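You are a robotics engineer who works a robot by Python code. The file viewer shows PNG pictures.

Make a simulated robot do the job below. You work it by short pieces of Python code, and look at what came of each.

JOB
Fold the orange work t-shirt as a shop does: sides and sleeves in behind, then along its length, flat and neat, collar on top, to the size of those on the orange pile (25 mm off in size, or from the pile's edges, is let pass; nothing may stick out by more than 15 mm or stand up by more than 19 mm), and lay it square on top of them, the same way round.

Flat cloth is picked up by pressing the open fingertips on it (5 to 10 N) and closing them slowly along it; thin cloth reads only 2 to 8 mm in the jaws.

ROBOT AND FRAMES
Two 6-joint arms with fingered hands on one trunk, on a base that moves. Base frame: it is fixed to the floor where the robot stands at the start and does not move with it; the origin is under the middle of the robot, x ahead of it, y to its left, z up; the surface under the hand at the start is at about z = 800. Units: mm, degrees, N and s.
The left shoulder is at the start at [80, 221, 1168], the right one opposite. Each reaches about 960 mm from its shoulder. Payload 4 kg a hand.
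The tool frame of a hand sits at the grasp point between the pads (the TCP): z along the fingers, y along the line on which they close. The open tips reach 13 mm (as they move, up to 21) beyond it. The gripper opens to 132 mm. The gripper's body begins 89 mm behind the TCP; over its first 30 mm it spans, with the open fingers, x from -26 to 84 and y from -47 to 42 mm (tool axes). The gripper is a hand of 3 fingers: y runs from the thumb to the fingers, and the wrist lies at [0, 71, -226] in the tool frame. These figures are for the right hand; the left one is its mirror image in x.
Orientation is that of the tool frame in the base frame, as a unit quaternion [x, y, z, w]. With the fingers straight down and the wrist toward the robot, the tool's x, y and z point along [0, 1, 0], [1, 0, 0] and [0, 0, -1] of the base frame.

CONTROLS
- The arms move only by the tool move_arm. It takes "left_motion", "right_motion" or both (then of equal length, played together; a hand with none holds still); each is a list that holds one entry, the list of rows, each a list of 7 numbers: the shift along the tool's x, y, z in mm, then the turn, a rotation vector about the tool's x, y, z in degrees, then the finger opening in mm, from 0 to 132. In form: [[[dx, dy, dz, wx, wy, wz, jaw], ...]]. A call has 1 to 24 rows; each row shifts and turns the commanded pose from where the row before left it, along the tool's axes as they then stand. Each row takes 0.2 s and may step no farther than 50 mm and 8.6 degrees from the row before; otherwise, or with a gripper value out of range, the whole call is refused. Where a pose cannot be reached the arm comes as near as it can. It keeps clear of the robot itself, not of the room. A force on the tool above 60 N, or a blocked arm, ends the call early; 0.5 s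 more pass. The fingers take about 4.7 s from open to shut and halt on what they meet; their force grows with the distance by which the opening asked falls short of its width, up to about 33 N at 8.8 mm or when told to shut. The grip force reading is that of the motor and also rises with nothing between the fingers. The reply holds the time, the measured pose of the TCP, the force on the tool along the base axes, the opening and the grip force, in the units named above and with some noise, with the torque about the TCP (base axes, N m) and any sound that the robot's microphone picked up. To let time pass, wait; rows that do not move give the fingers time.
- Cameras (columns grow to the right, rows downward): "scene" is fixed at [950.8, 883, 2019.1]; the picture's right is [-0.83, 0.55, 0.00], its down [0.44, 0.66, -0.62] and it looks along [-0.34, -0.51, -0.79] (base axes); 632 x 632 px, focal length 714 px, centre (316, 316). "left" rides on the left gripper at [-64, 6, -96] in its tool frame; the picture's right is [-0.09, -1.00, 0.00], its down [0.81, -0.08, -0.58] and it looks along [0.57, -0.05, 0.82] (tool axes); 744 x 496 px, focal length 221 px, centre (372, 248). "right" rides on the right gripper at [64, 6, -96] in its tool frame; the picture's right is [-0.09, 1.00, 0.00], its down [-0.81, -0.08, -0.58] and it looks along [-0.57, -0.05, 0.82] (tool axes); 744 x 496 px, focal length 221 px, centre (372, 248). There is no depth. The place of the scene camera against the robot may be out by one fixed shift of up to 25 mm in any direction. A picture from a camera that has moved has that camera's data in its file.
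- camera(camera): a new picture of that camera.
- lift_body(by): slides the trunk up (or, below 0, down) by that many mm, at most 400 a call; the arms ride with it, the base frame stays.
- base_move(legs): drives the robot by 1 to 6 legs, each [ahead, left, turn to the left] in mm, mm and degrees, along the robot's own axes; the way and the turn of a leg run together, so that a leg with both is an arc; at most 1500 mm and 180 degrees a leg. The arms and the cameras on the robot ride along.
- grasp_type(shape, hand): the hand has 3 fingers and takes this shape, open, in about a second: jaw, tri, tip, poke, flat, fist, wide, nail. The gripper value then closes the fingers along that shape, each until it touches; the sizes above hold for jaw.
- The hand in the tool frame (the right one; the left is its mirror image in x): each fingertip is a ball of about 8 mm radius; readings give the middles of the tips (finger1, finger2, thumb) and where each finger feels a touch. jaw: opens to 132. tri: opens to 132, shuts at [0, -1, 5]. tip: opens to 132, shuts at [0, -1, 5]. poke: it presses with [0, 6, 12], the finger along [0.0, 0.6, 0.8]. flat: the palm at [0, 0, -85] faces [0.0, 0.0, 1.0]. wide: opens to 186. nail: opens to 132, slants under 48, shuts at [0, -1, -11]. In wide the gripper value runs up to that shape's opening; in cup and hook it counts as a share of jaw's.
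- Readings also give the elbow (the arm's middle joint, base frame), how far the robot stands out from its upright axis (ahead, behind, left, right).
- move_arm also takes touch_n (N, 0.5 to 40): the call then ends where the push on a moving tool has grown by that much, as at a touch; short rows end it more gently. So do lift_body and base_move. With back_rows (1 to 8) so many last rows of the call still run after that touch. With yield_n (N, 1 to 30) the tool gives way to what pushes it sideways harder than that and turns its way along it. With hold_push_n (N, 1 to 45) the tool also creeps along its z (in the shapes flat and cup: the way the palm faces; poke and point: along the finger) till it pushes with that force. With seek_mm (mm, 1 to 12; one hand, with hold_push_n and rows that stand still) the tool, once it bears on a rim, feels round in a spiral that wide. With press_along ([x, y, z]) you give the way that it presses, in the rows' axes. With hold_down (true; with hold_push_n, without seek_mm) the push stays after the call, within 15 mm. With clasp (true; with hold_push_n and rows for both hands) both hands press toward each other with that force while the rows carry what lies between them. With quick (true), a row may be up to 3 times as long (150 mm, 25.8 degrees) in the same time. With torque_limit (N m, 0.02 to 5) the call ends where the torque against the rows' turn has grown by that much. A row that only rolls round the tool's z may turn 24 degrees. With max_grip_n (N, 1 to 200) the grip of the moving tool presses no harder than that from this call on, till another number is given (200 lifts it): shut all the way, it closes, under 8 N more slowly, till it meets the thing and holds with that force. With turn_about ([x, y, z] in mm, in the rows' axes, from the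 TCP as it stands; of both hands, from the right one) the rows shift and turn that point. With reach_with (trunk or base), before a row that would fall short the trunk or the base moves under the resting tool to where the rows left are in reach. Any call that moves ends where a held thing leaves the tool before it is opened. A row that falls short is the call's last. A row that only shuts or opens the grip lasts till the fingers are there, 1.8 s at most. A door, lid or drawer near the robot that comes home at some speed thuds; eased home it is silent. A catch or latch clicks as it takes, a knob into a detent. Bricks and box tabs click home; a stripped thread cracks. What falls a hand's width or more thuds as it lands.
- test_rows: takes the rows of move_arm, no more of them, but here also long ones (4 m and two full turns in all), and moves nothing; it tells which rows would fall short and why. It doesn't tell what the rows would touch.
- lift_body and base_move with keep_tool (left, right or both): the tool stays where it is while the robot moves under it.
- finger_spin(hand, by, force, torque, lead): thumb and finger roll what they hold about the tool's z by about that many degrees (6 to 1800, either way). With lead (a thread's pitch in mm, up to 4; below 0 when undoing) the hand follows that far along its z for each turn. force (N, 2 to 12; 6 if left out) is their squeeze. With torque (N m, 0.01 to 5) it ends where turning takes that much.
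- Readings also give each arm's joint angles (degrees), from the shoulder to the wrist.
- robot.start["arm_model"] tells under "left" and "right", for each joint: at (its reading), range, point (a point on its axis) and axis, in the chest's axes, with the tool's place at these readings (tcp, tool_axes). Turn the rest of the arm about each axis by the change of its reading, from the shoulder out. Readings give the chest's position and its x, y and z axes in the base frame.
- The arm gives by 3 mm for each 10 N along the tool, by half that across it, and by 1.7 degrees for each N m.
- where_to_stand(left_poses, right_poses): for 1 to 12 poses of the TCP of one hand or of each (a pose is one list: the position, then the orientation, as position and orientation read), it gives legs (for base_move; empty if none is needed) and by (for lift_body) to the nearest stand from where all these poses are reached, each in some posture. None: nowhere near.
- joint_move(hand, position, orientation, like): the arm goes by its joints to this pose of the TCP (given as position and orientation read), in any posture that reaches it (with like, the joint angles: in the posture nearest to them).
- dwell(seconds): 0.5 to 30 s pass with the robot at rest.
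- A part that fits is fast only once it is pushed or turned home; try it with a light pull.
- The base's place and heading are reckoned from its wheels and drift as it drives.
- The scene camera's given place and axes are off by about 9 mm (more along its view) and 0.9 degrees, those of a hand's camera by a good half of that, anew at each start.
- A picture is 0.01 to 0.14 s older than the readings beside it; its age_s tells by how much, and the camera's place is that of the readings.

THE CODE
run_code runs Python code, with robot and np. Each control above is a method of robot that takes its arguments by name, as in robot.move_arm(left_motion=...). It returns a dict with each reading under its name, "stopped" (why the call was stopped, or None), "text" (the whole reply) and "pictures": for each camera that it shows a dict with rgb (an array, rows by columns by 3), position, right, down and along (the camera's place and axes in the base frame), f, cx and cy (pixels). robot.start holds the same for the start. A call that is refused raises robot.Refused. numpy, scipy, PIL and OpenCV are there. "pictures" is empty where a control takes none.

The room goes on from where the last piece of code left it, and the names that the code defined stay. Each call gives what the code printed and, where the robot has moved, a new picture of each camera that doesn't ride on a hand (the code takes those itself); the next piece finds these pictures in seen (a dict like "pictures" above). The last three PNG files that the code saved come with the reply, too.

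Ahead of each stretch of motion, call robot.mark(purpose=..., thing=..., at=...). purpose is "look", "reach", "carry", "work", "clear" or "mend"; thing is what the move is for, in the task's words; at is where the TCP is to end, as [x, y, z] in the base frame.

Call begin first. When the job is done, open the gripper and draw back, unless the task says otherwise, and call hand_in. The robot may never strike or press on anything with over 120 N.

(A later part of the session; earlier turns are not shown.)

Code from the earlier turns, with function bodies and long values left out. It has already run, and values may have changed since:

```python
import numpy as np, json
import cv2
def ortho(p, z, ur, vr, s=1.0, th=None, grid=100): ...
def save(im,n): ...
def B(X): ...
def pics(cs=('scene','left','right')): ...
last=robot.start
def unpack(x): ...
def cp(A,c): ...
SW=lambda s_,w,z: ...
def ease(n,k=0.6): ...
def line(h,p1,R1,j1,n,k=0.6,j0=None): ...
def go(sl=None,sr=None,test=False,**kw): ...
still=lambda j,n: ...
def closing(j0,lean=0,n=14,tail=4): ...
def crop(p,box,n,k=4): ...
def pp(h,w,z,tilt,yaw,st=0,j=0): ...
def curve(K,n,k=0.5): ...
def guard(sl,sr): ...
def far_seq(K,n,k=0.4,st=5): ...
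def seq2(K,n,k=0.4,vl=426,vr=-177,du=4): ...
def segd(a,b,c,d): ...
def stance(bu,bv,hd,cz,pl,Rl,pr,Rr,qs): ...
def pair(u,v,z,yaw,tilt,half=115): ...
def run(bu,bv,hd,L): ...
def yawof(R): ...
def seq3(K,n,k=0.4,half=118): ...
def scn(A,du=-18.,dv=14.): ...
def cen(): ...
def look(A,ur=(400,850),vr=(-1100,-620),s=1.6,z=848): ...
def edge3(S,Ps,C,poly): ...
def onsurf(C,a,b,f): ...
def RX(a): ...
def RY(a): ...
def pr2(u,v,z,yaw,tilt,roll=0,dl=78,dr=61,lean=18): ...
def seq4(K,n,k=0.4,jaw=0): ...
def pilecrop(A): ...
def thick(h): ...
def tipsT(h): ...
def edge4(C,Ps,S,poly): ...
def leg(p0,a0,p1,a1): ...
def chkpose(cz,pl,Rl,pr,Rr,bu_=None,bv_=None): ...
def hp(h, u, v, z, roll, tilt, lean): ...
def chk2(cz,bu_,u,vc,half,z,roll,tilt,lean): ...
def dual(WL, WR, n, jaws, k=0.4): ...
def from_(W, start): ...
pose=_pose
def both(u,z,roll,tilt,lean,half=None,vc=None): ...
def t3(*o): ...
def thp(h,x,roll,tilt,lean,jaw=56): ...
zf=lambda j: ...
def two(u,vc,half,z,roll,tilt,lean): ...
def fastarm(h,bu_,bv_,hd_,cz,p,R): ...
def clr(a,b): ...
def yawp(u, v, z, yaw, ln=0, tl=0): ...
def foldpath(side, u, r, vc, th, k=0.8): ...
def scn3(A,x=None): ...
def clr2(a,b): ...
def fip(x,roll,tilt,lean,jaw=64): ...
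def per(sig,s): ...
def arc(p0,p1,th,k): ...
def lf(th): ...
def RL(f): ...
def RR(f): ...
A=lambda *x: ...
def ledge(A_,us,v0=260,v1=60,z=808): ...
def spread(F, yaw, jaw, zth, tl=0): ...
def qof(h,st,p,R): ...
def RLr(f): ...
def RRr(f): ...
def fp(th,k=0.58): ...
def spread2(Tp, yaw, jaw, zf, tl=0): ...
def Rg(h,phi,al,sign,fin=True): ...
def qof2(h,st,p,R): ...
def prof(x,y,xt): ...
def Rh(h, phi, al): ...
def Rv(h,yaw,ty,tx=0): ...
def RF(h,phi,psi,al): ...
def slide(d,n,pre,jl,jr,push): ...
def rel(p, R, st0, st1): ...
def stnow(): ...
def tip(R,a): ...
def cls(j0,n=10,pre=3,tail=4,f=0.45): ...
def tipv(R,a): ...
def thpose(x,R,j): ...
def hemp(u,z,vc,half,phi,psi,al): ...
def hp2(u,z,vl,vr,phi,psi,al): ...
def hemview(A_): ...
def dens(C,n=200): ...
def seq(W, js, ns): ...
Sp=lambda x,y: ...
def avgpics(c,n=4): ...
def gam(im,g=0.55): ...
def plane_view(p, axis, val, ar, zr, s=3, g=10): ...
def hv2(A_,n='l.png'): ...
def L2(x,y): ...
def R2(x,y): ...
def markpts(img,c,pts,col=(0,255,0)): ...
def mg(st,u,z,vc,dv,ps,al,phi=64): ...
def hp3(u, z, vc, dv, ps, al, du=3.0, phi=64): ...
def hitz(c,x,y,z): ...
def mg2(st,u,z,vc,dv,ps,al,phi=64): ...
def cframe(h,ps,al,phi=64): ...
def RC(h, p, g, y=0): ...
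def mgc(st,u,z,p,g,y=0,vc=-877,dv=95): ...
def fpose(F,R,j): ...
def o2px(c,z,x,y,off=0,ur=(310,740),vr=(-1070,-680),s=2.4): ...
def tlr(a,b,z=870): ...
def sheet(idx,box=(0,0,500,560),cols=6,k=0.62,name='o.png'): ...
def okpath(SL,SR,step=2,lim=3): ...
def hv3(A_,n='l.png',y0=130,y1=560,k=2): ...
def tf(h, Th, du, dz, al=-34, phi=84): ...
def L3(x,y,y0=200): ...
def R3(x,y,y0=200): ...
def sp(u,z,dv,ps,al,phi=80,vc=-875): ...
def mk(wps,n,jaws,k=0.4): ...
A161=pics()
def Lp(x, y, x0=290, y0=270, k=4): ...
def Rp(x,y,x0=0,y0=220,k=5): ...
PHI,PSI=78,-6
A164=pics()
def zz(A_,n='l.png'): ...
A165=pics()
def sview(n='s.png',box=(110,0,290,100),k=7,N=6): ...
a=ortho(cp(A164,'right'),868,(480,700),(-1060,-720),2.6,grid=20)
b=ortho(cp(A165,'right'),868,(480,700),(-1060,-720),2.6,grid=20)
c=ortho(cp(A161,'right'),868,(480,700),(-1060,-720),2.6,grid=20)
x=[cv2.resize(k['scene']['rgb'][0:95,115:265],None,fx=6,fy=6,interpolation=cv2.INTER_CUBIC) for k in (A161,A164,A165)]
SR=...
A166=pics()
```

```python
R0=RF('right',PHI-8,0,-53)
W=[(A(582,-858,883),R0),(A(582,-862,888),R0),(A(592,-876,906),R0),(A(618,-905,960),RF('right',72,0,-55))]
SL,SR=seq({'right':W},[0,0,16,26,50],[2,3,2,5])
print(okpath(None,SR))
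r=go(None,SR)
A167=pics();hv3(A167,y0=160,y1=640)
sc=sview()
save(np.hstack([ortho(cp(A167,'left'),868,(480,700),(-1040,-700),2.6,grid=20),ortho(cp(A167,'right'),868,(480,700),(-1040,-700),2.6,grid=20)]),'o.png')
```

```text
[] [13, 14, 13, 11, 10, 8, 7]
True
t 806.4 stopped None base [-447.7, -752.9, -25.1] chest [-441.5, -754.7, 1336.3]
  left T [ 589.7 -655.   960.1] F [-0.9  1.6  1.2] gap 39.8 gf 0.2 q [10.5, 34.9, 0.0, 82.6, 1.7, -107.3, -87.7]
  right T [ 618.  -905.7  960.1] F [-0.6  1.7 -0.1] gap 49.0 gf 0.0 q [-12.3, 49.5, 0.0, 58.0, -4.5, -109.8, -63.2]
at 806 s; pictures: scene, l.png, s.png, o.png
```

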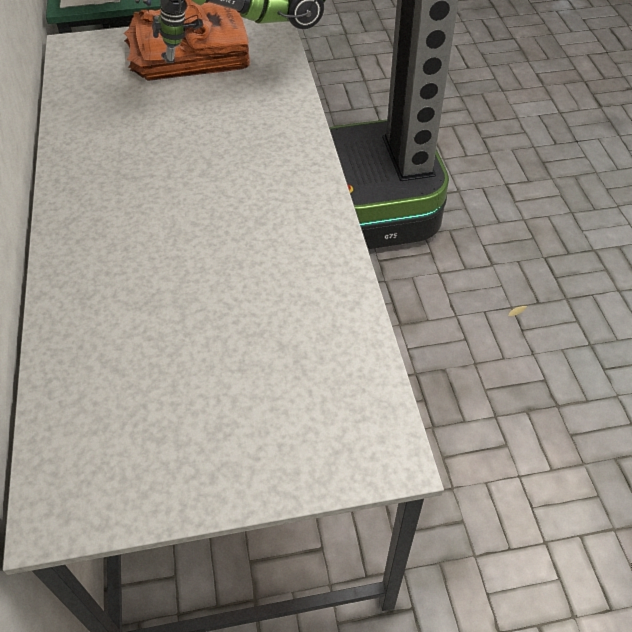

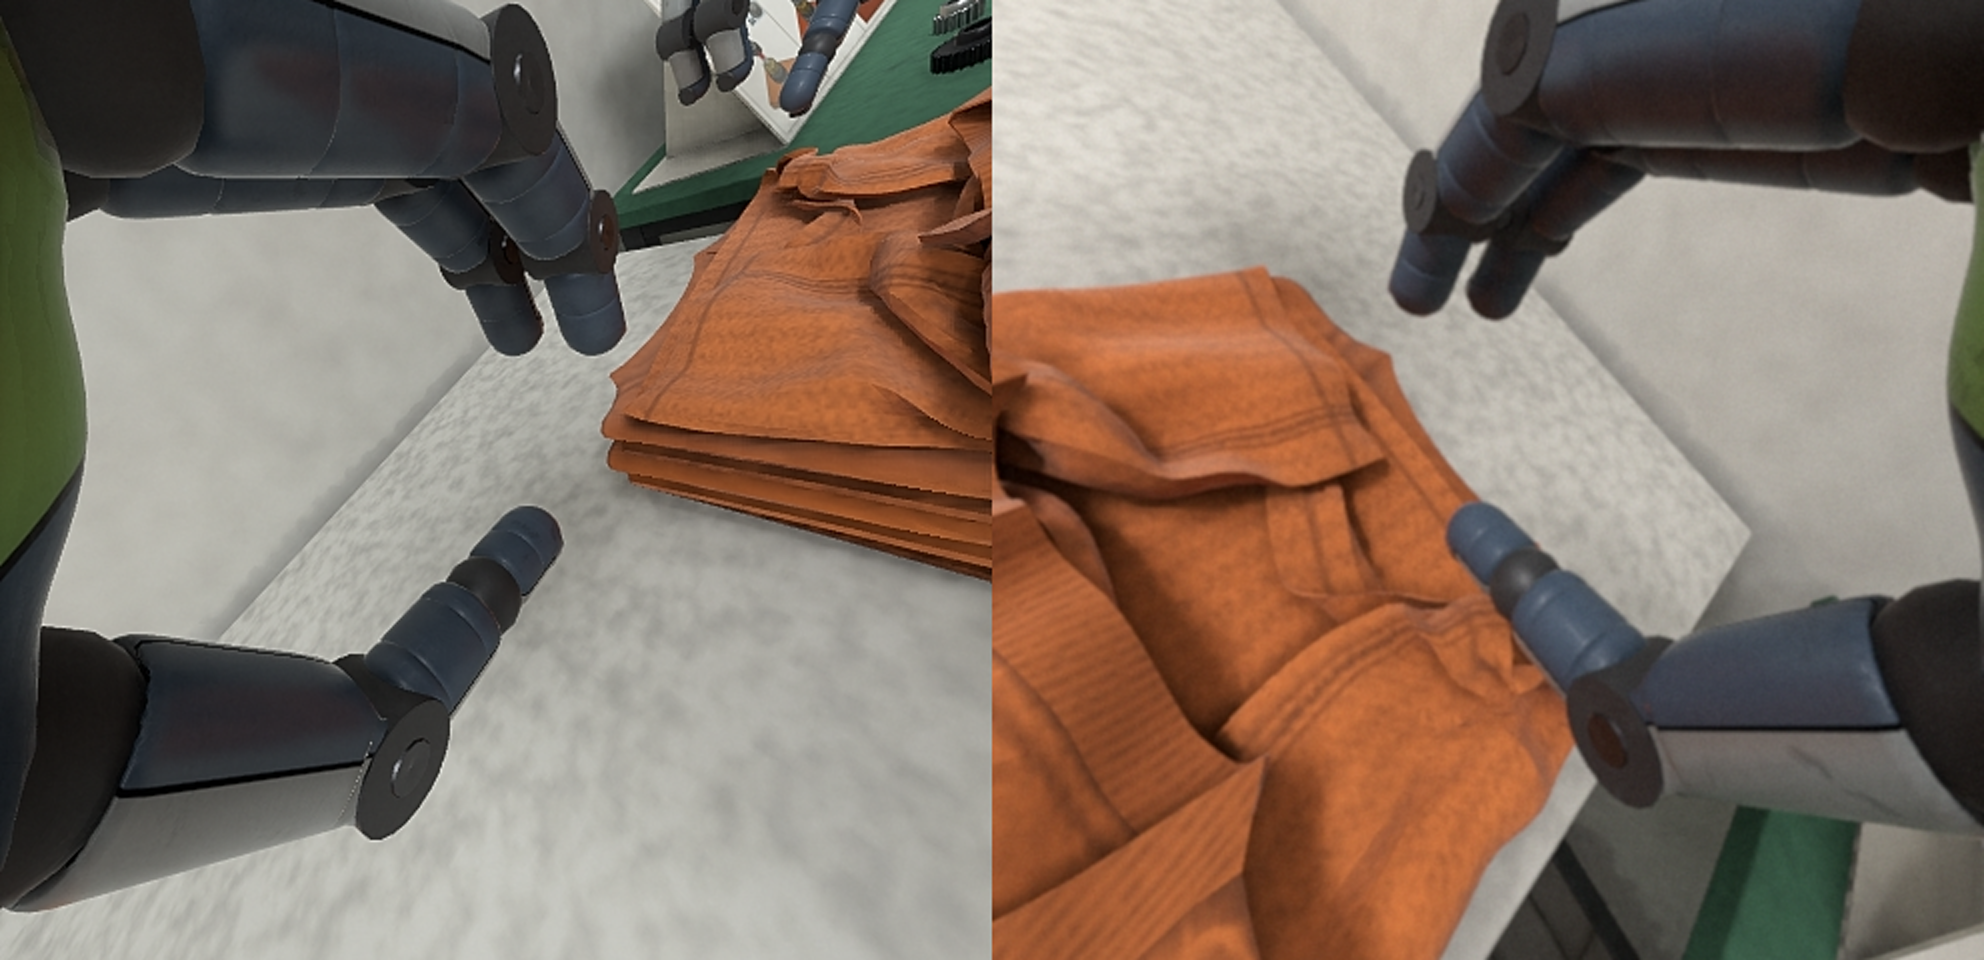

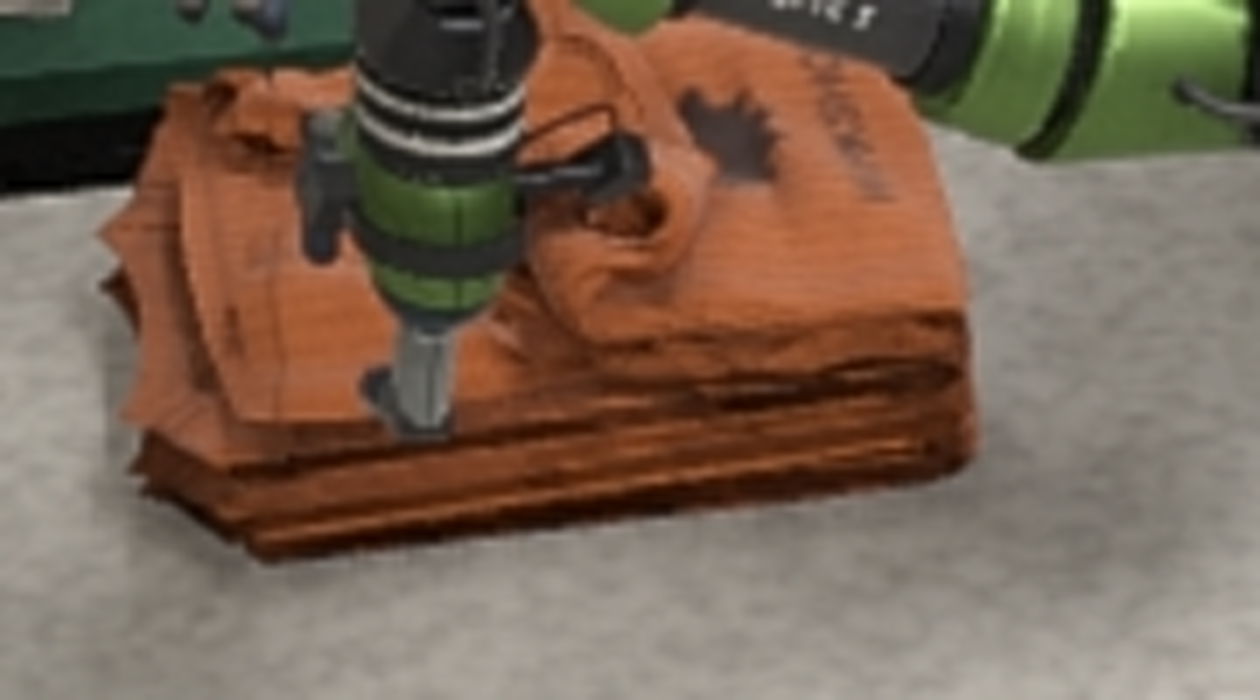

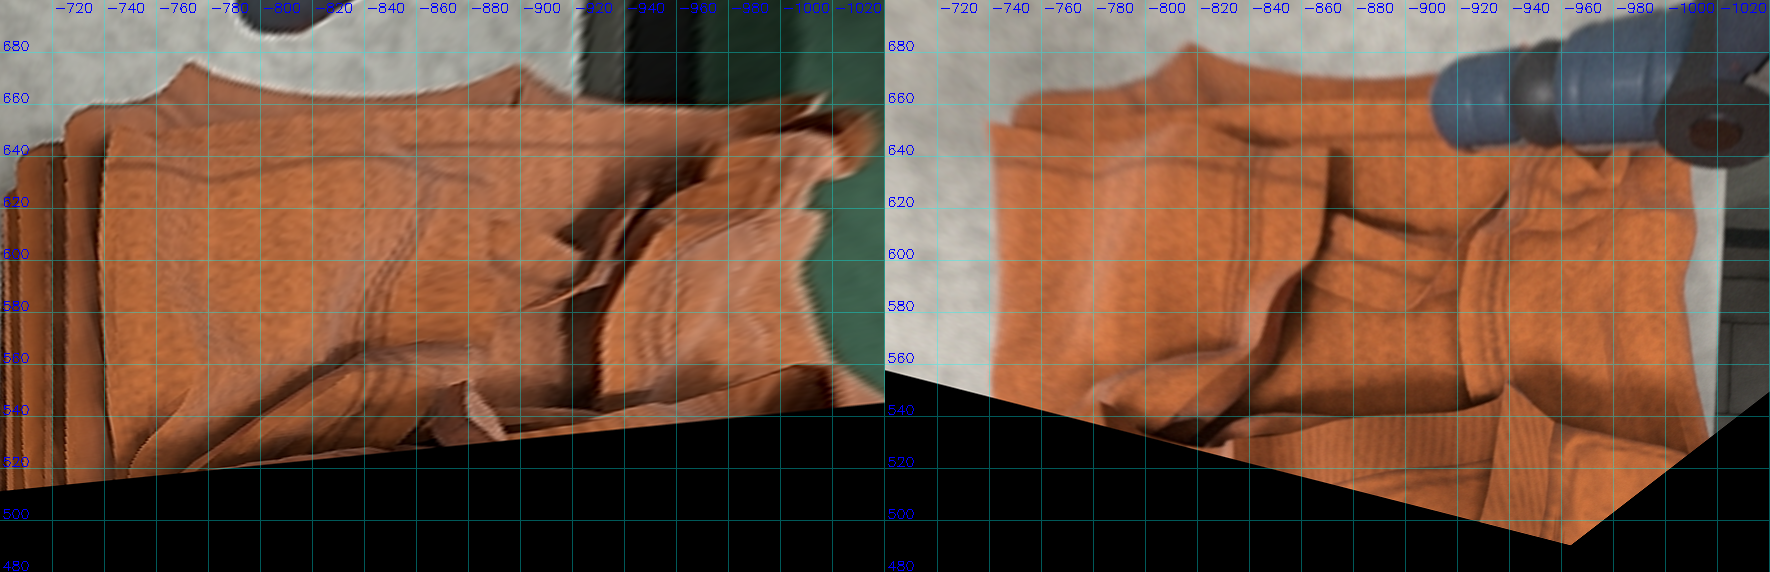

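```python
from scipy.ndimage import gaussian_filter as gf
def sweep(c1,c2,ur,vr,zs,s=1.0,sg=7,hp=(0.9,4)):
    sc_=[]
    for z in zs:
        I=[]
        for c in(c1,c2):
            g=ortho(c,z,ur,vr,s,grid=0).astype(float)[...,:2].sum(-1);m=g>5
            g=np.log(g+10);g=gf(g,hp[0]*s)-gf(g,hp[1]*s);g=np.clip(g,-.04,.04);I.append(g*m)
        a,b=I;sc_.append(gf(a*b,sg*s)/np.sqrt(gf(a*a,sg*s)*gf(b*b,sg*s)+1e-12))
    sc_=np.array(sc_);return np.array(zs)[sc_.argmax(0)],sc_.max(0)
cl=dict(cp(A167,'left'));cr=dict(cp(A167,'right'));cl['rgb']=avgpics('left',6).astype(np.uint8);cr['rgb']=avgpics('right',8).astype(np.uint8)
ur,vr=(530,680),(-1020,-720)
Z,Q=sweep(cl,cr,ur,vr,np.arange(846,905,1.))
np.set_printoptions(linewidth=250)
print('    ',*['%5d'%v for v in range(-740,-1011,-15)])
for u in range(660,535,-12):
    print(u,' ',*[('%5d'%Z[ur[1]-u,vr[1]-v] if Q[ur[1]-u,vr[1]-v]>0.5 else '    .') for v in range(-740,-1011,-15)])
a=np.rot90(cl['rgb'],-1)[200:440,280:496];b=np.rot90(cr['rgb'],1)[270:510,0:300]
save(cv2.resize(np.hstack([a,b]),None,fx=3.7,fy=3.7,interpolation=cv2.INTER_CUBIC),'l.png')
```

```text
-740  -755  -770  -785  -800  -815  -830  -845  -860  -875  -890  -905  -920  -935  -950  -965  -980  -995 -1010
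660       .     .     .   904     .     .     .     .     .   856   855     .     .     .     .     .     .   904   883
648       .     .     .     .     .     .     .     .     .     .     .     .     .     .     .     .     .     .   884
636     864   865   868     .     .     .     .     .     .     .     .   861   861   866     .     .     .     .     .
624     863     .   869     .   880   882     .     .     .     .     .   867   867     .   890     .     .     .     .
612       .     .     .     .     .     .     .   898     .     .     .     .     .     .     .     .     .   902     .
600       .     .     .     .     .     .     .     .   861     .     .     .     .     .     .     .     .     .     .
588       .     .     .     .   883     .     .     .     .     .     .     .     .     .   850     .     .     .     .
576       .     .     .     .   883     .     .     .     .     .     .   868     .     .   880     .     .     .     .
564       .     .     .     .   891   883   894     .     .   883   874   863   857     .   876   876     .     .     .
552       .     .   884     .   890   892   892     .   871   883   857   895   889     .     .     .     .     .   903
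540       .     .     .   853   852   878   871     .     .     .   901   895   885     .     .     .     .     .     .
at 806 s; pictures: l.png
```

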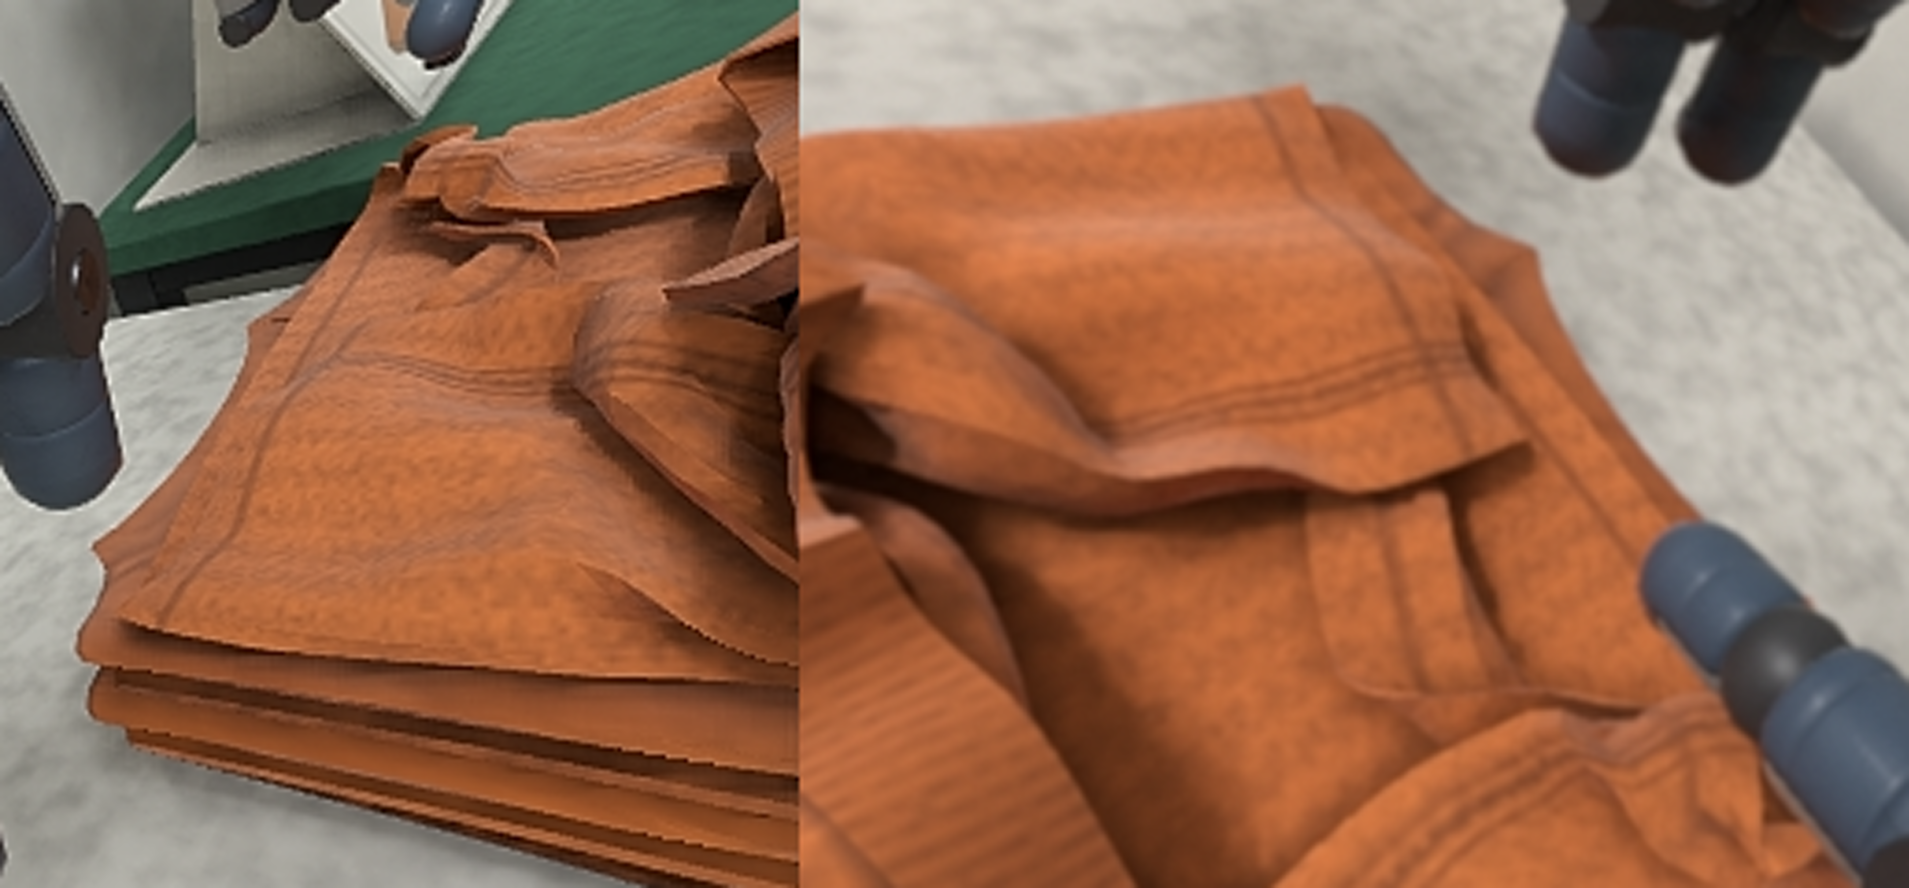

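```python
st=stnow()
for cz in (1336,1370,1400):
    s2=(st[0],st[1],st[2],cz);o=[]
    for psi in (-20,-30,-40):
        o.append((qof2('left',s2,A(390,-825,895),RF('left',85,psi,-80))[0],qof2('left',s2,A(390,-825,950),RF('left',85,psi,-80))[0]))
    o2=[]
    for psi,al in ((-5,-70),(-10,-75),(-10,-65)):
        o2.append((qof2('right',s2,A(590,-840,882),RF('right',75,psi,al))[0],qof2('right',s2,A(630,-865,882),RF('right',75,psi,al))[0],qof2('right',s2,A(660,-935,885),RF('right',75,psi,al))[0]))
    print(cz,o,o2)
R_=RF('left',85,-35,-80);print(R_.round(2),A(390,-825,895)+R_@A(-64,6,-96),A(390,-825,895)+R_@A(0,71,-226))
print([ (R_@A(*t)).round(1) for t in((12,8,5),(-12,8,5),(0,-9,4))])
R_=RF('right',75,-10,-70);print([ (R_@A(*t)).round(1) for t in((12,8,5),(-12,8,5),(0,-9,4))],A(590,-840,882)+R_@A(64,6,-96))
```

```text
1336 [(-10, -39), (5, -6), (14, 7)] [(14, 7, -1), (14, 20, 7), (16, 24, 29)]
1370 [(2, -21), (10, 3), (18, 11)] [(21, -2, -10), (20, 3, -2), (22, 30, 16)]
1400 [(6, -5), (14, 7), (21, 15)] [(16, -11, -18), (25, -6, -11), (27, 10, 2)]
[[ 0.8 -0.   0.6]
 [ 0.1 -1.  -0.2]
 [ 0.6  0.2 -0.8]] [ 282.2 -819.9  936.2] [ 257.5 -855.6 1088.9]
[array([12.4, -7.7,  4.4]), array([-7.1, -9.8, -9.3]), array([ 2.6,  8.1, -4.9])]
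[array([-8.7, 12. , -3.5]), array([14.1,  5.8,  0.5]), array([-0.6, -6.8, -7.1])] [ 506.2 -849.7  960.9]
at 806 s; pictures: none, as the robot has not moved
```

```python
RLp=RF('left',85,-38,-82);RRs=RF('right',75,-9,-72)
WL=[(A(440,-690,962),RF('left',83,-30,-66)),(A(398,-790,945),RF('left',85,-37,-79)),(A(398,-826,918),RLp)]
WR=[(A(605,-875,945),RF('right',74,-4,-63)),(A(594,-846,920),RF('right',75,-8,-70)),(A(590,-838,902),RRs)]
SL,SR=seq({'left':WL,'right':WR},{'left':[40,14,0,0],'right':[49,18,0,0]},[7,4,3])
if okpath(SL,SR) and guard(SL,SR):
    robot.mark(purpose='mend',thing='orange t-shirt: bulge in the left hem flap',at=list(B(A(590,-838,884))))
    r=go(SL,SR)
    SL,_=seq({'left':[(A(398,-826,888),RLp)]},[0,0],[8])
    r=go(SL,None,touch_n=6)
    print(tipsT('left'))
    A168=pics();hv3(A168,y0=100,y1=640)
```

```text
[7, 7, 8, 12, 11, 9, 8, 8] [7, 7, 7, 7, 8, 9, 11, 11]
t 810.7 stopped None base [-447.7, -752.9, -25.1] chest [-443.0, -754.4, 1336.3]
  left T [ 398.1 -826.6  918.8] F [ 0.9 -2.1 -0.6] gap 0.6 gf 21.2 q [-35.3, 0.9, 0.0, 120.2, -48.6, -107.4, -58.0]
  right T [ 590.5 -838.   901.6] F [0.1 0.1 0.2] gap 0.0 gf 2.6 q [-24.9, 47.2, 0.0, 53.7, -21.6, -105.4, -55.1]
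t 812.8 stopped None base [-447.7, -752.9, -25.1] chest [-443.1, -754.4, 1336.4]
  left T [ 397.8 -826.5  887.8] F [ 0.8 -2.3 -0.5] gap 0.0 gf 33.2 q [-35.5, -1.1, 0.0, 116.6, -47.7, -103.9, -53.0]
  right T [ 590.3 -837.9  901.6] F [ 0.2 -0.   0.1] gap 0.0 gf 3.4 q [-24.9, 47.2, 0.0, 53.7, -21.6, -105.4, -55.1]
[array([ 390.5, -827.7,  878.4]), array([ 409. , -826.8,  894.2]), array([ 395.7, -829. ,  890.2])]
at 813 s; pictures: scene, l.png
```

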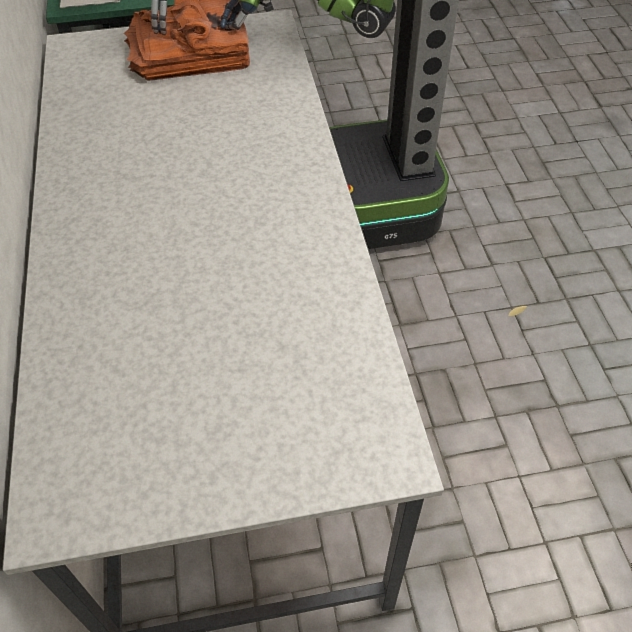

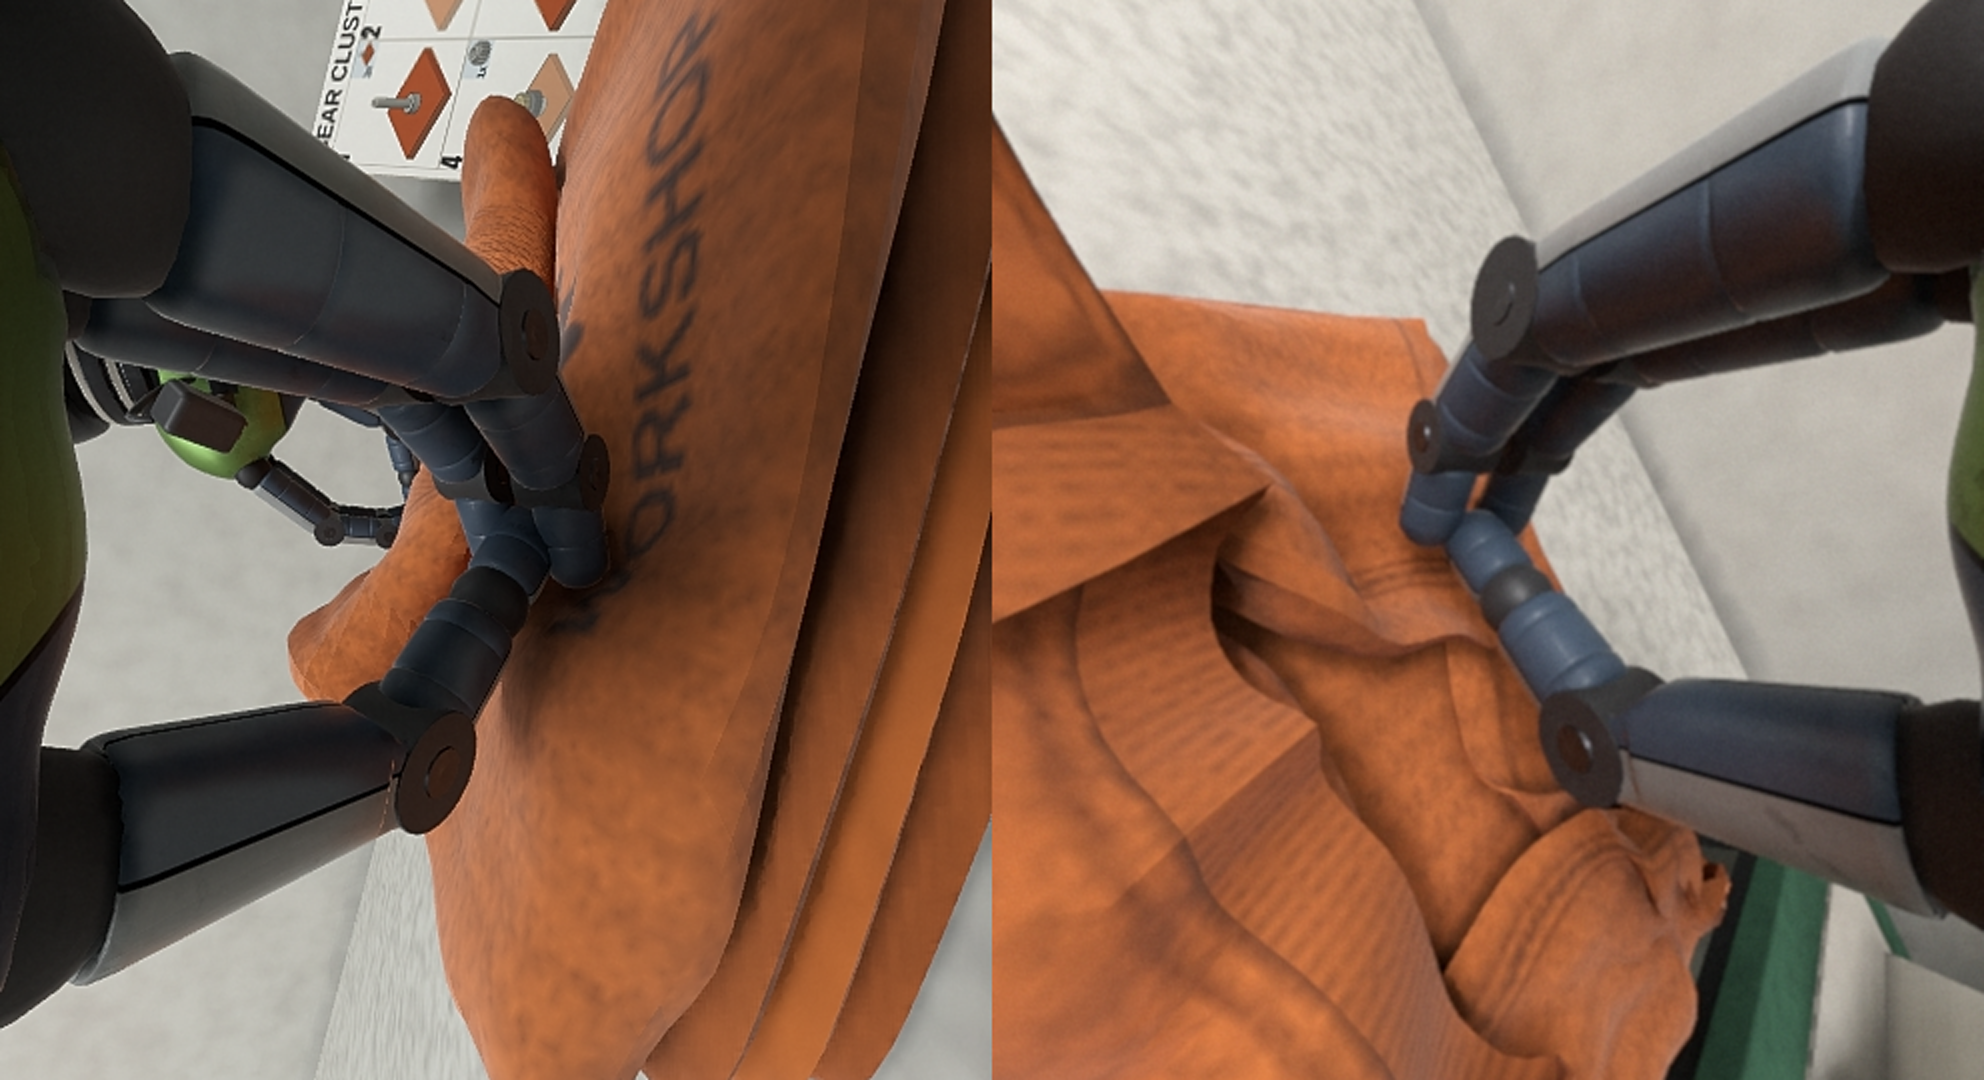

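```python
SL,_=seq({'left':[(A(398,-826,874),RLp)]},[0,0],[6])
r=go(SL,None,touch_n=7);print(tipsT('left'))
_,SR=seq({'right':[(A(588,-838,874),RRs)]},[0,0],[8])
r=go(None,SR,touch_n=3.5);print(tipsT('right'))
A169=pics();hv3(A169,y0=200,y1=600)
```

```text
t 814.7 stopped stopped in row 6 (left hand): the force on the tool changed by as much as was asked; the commanded pose now lies on the row's line, as far along as the tool got base [-447.7, -752.9, -25.1] chest [-443.3, -754.4, 1336.3]
  left T [ 398.5 -826.   880.8] F [ 0.9 -3.5  1.7] gap 0.0 gf 33.1 q [-35.2, -1.6, 0.0, 115.9, -47.1, -102.6, -52.5]
  right T [ 590.5 -838.   901.7] F [-0.2  0.1  0.1] gap 0.0 gf 3.0 q [-24.9, 47.2, 0.0, 53.6, -21.6, -105.4, -55.1]
[array([ 391.2, -827.2,  871.4]), array([ 409.7, -826.3,  887.2]), array([ 396.4, -828.5,  883.2])]
t 817.2 stopped stopped in row 8 (right hand): the force on the tool changed by as much as was asked; the commanded pose now lies on the row's line, as far along as the tool got base [-447.7, -752.9, -25.1] chest [-443.3, -754.2, 1336.3]
  left T [ 398.1 -826.2  880.7] F [ 1.9 -2.7  1.6] gap 0.0 gf 33.1 q [-35.1, -1.3, 0.0, 115.8, -47.0, -103.1, -52.9]
  right T [ 588.5 -837.5  877.1] F [-0.2  0.7  1.8] gap 0.0 gf 32.8 q [-25.0, 46.6, 0.0, 50.6, -21.3, -102.1, -53.7]
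[array([ 577.1, -833.5,  873.6]), array([ 601. , -839.2,  875.5]), array([ 589.5, -835.3,  878.8])]
at 817 s; pictures: scene, l.png
```

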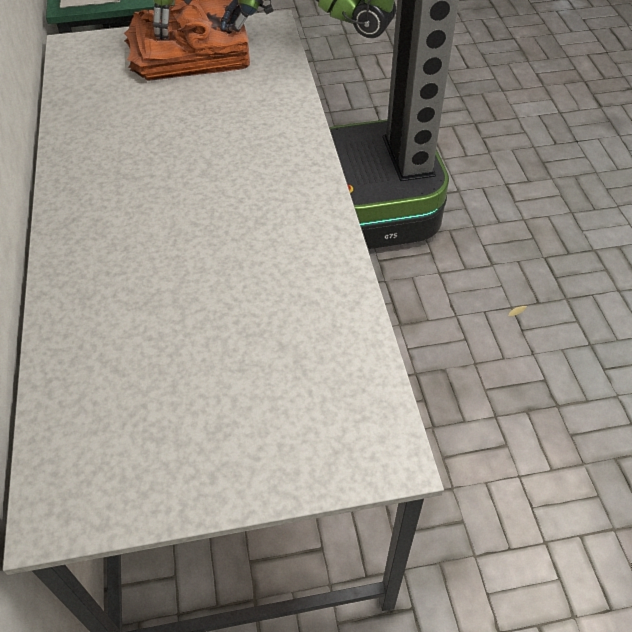

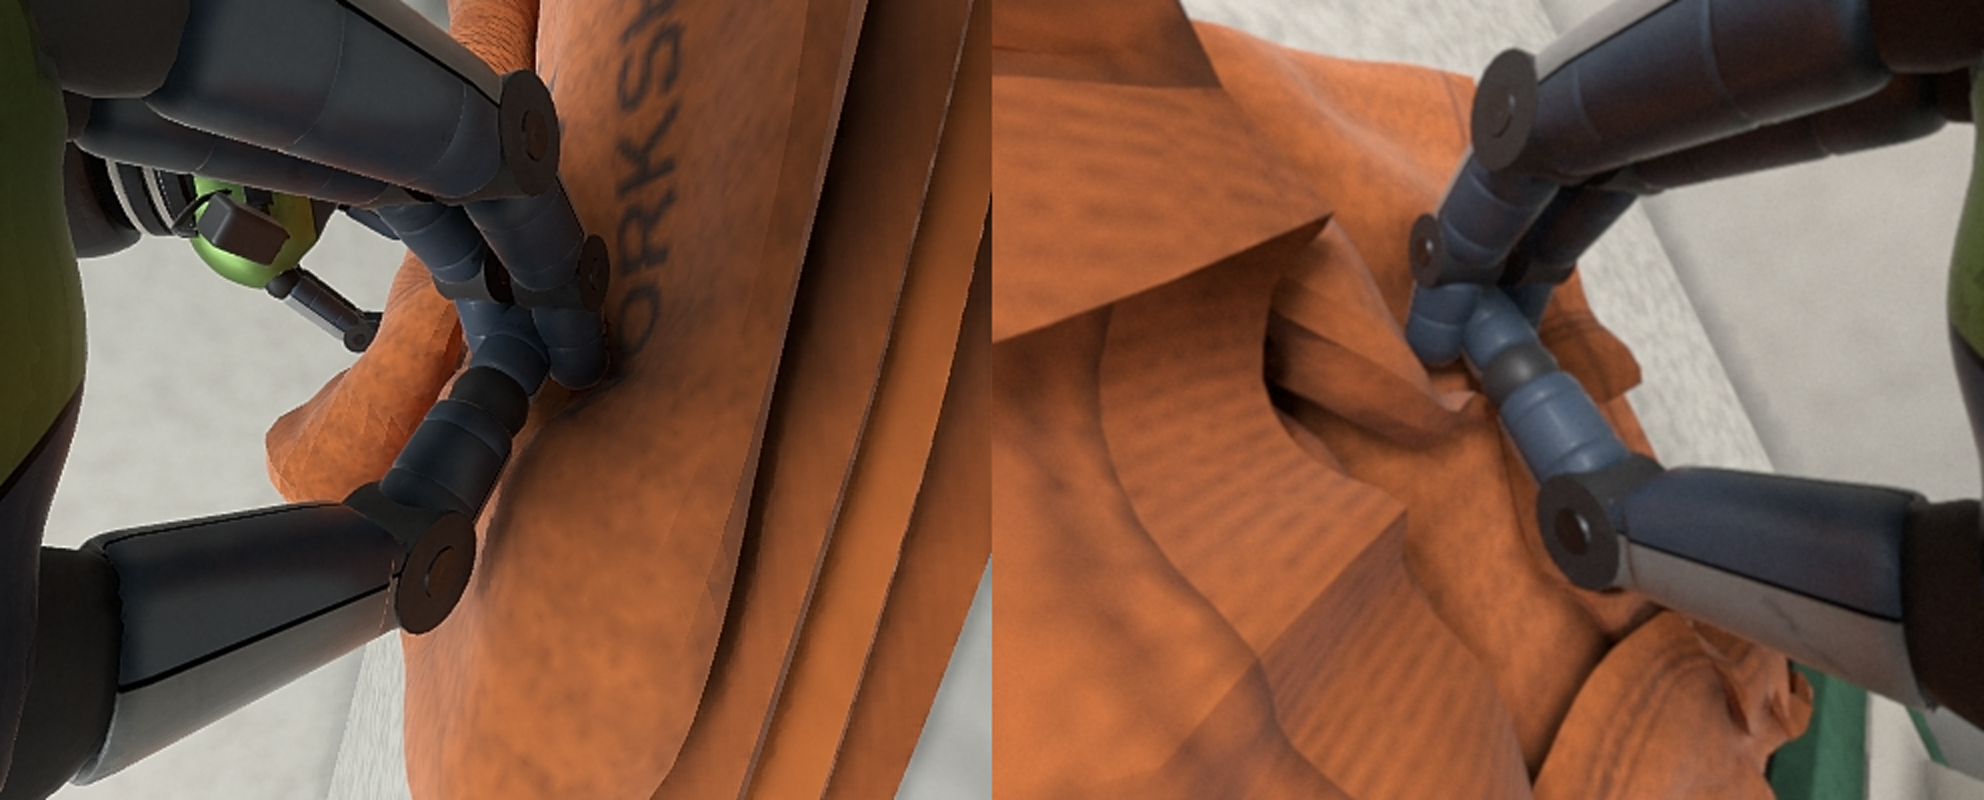

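```python
pl,Rl=pose(last,'left');pr,Rr=pose(last,'right')
SL,_=seq({'left':[(pl-A(0,0,1.5),Rl)]},[0,0],[1]);r=go(SL,None)
_,SR=seq({'right':[(pr+A(26,-16,-1),Rr)]},[0,0],[7])
r=go(None,SR,touch_n=4);print(tipsT('right'))
A170=pics();hv3(A170,y0=200,y1=640);sc=sview()
```

```text
t 817.8 stopped None base [-447.7, -752.9, -25.1] chest [-443.4, -754.2, 1336.4]
  left T [ 398.1 -826.1  880.3] F [ 2.  -3.3  3.2] gap 0.0 gf 33.1 q [-35.1, -1.3, 0.0, 115.8, -47.0, -103.0, -52.9]
  right T [ 588.5 -837.7  877.1] F [0.1 0.6 2. ] gap 0.0 gf 33.2 q [-25.0, 46.6, 0.0, 50.7, -21.3, -102.1, -53.7]
t 820.0 stopped stopped in row 7 (right hand): the force on the tool changed by as much as was asked; the commanded pose now lies on the row's line, as far along as the tool got base [-447.7, -752.9, -25.1] chest [-443.4, -754.5, 1336.3]
  left T [ 398.1 -825.9  880.6] F [ 1.9 -3.4  2.3] gap 0.0 gf 32.8 q [-35.0, -1.4, 0.0, 115.9, -47.0, -103.0, -52.9]
  right T [ 612.2 -852.8  876.8] F [-0.9  0.6  1.5] gap 0.0 gf 33.5 q [-23.0, 51.0, 0.0, 42.3, -21.2, -97.7, -54.1]
[array([ 601.2, -849.2,  873. ]), array([ 624.7, -854.5,  875.2]), array([ 613.1, -850.6,  878.5])]
at 821 s; pictures: scene, l.png, s.png
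```

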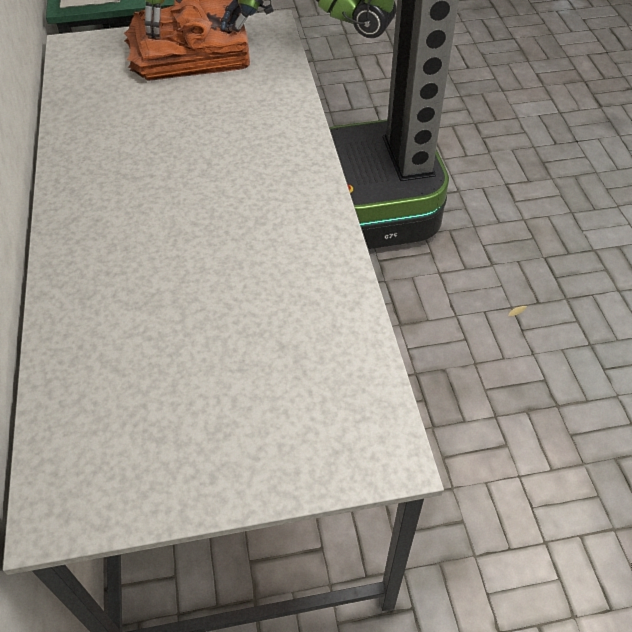

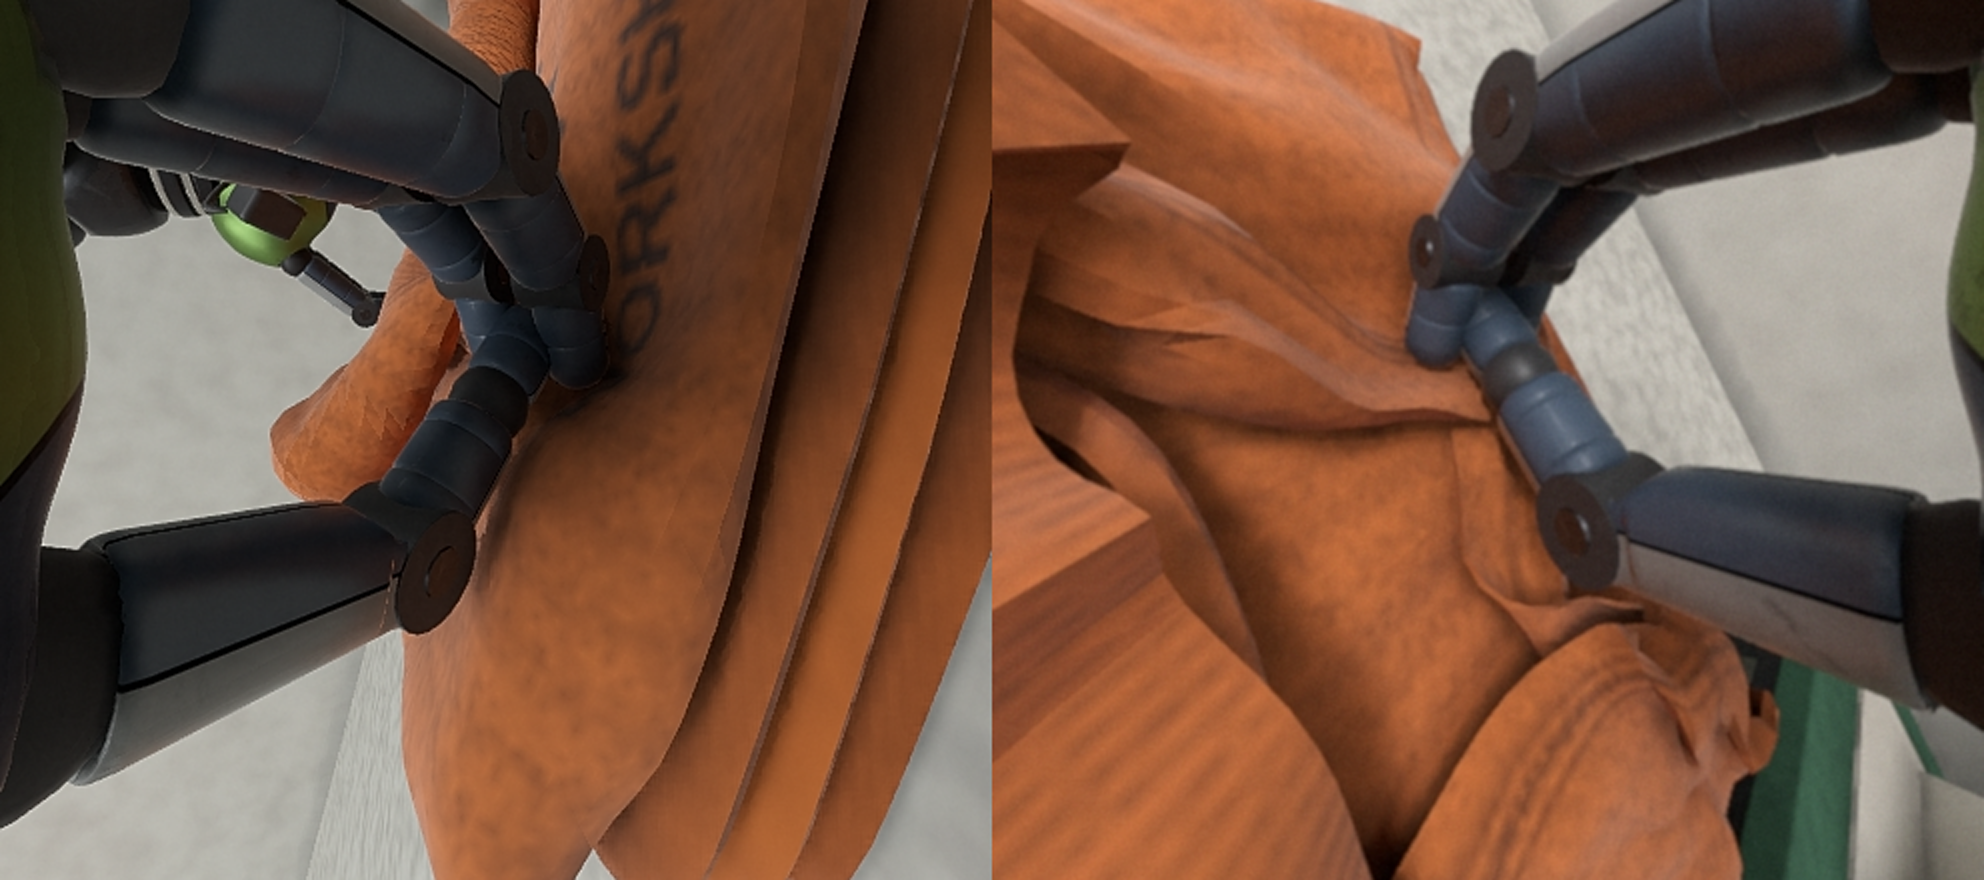

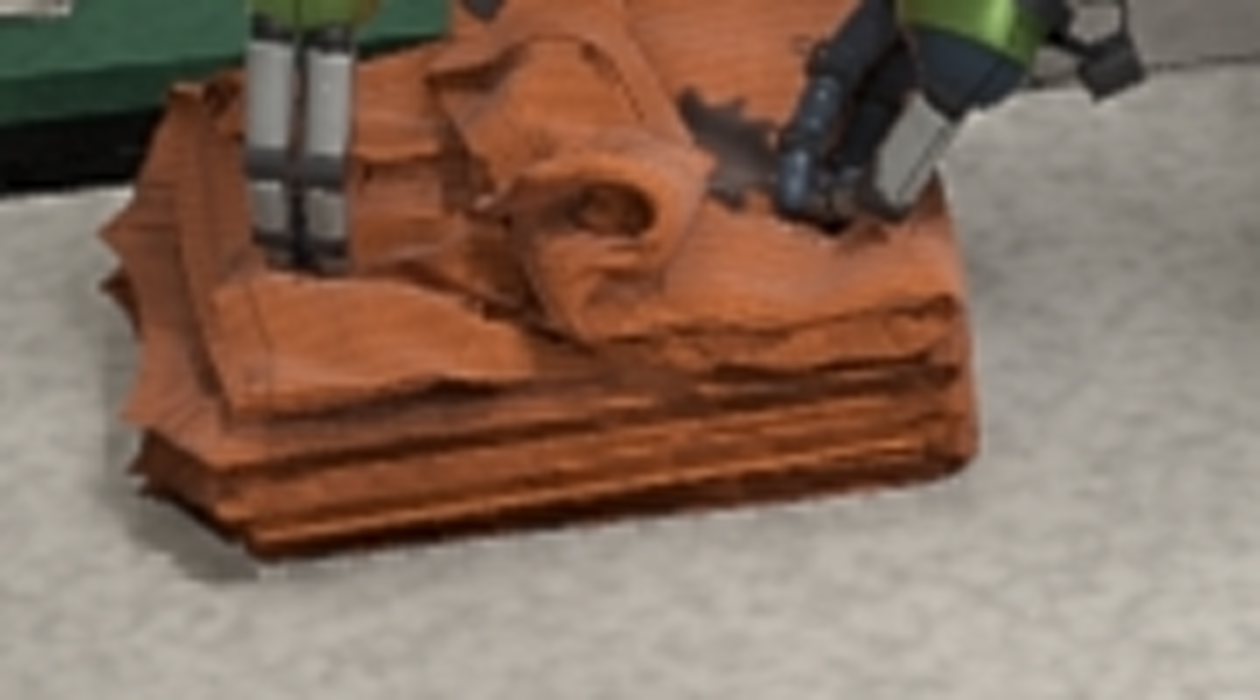

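```python
pr,Rr=pose(last,'right')
_,SR=seq({'right':[(pr+A(0,0,18),Rr),(A(606,-815,940),RF('right',78,-9,-66))]},[0,0,0],[2,4])
print(okpath(None,SR))
r=go(None,SR)
A171=pics();sc=sview()
b=np.rot90(avgpics('right',4).astype(np.uint8),1)[200:640,0:400]
save(cv2.resize(b,None,fx=3,fy=3,interpolation=cv2.INTER_CUBIC),'r.png')
save(ortho(cp(A171,'right'),868,(480,700),(-1040,-700),3,grid=20),'o.png')
```

```text
[] [18, 15, 14, 13]
True
t 822.4 stopped None base [-447.7, -752.9, -25.1] chest [-443.2, -754.4, 1336.4]
  left T [ 398.1 -825.9  880.6] F [ 1.5 -3.5  2. ] gap 0.0 gf 32.8 q [-35.0, -1.4, 0.0, 115.9, -47.0, -103.0, -52.9]
  right T [ 605.1 -814.2  939.1] F [-0.6  0.2 -0.6] gap 0.0 gf 3.6 q [-24.5, 50.4, 0.0, 53.6, -17.2, -104.3, -58.4]
at 823 s; pictures: scene, s.png, r.png, o.png
```

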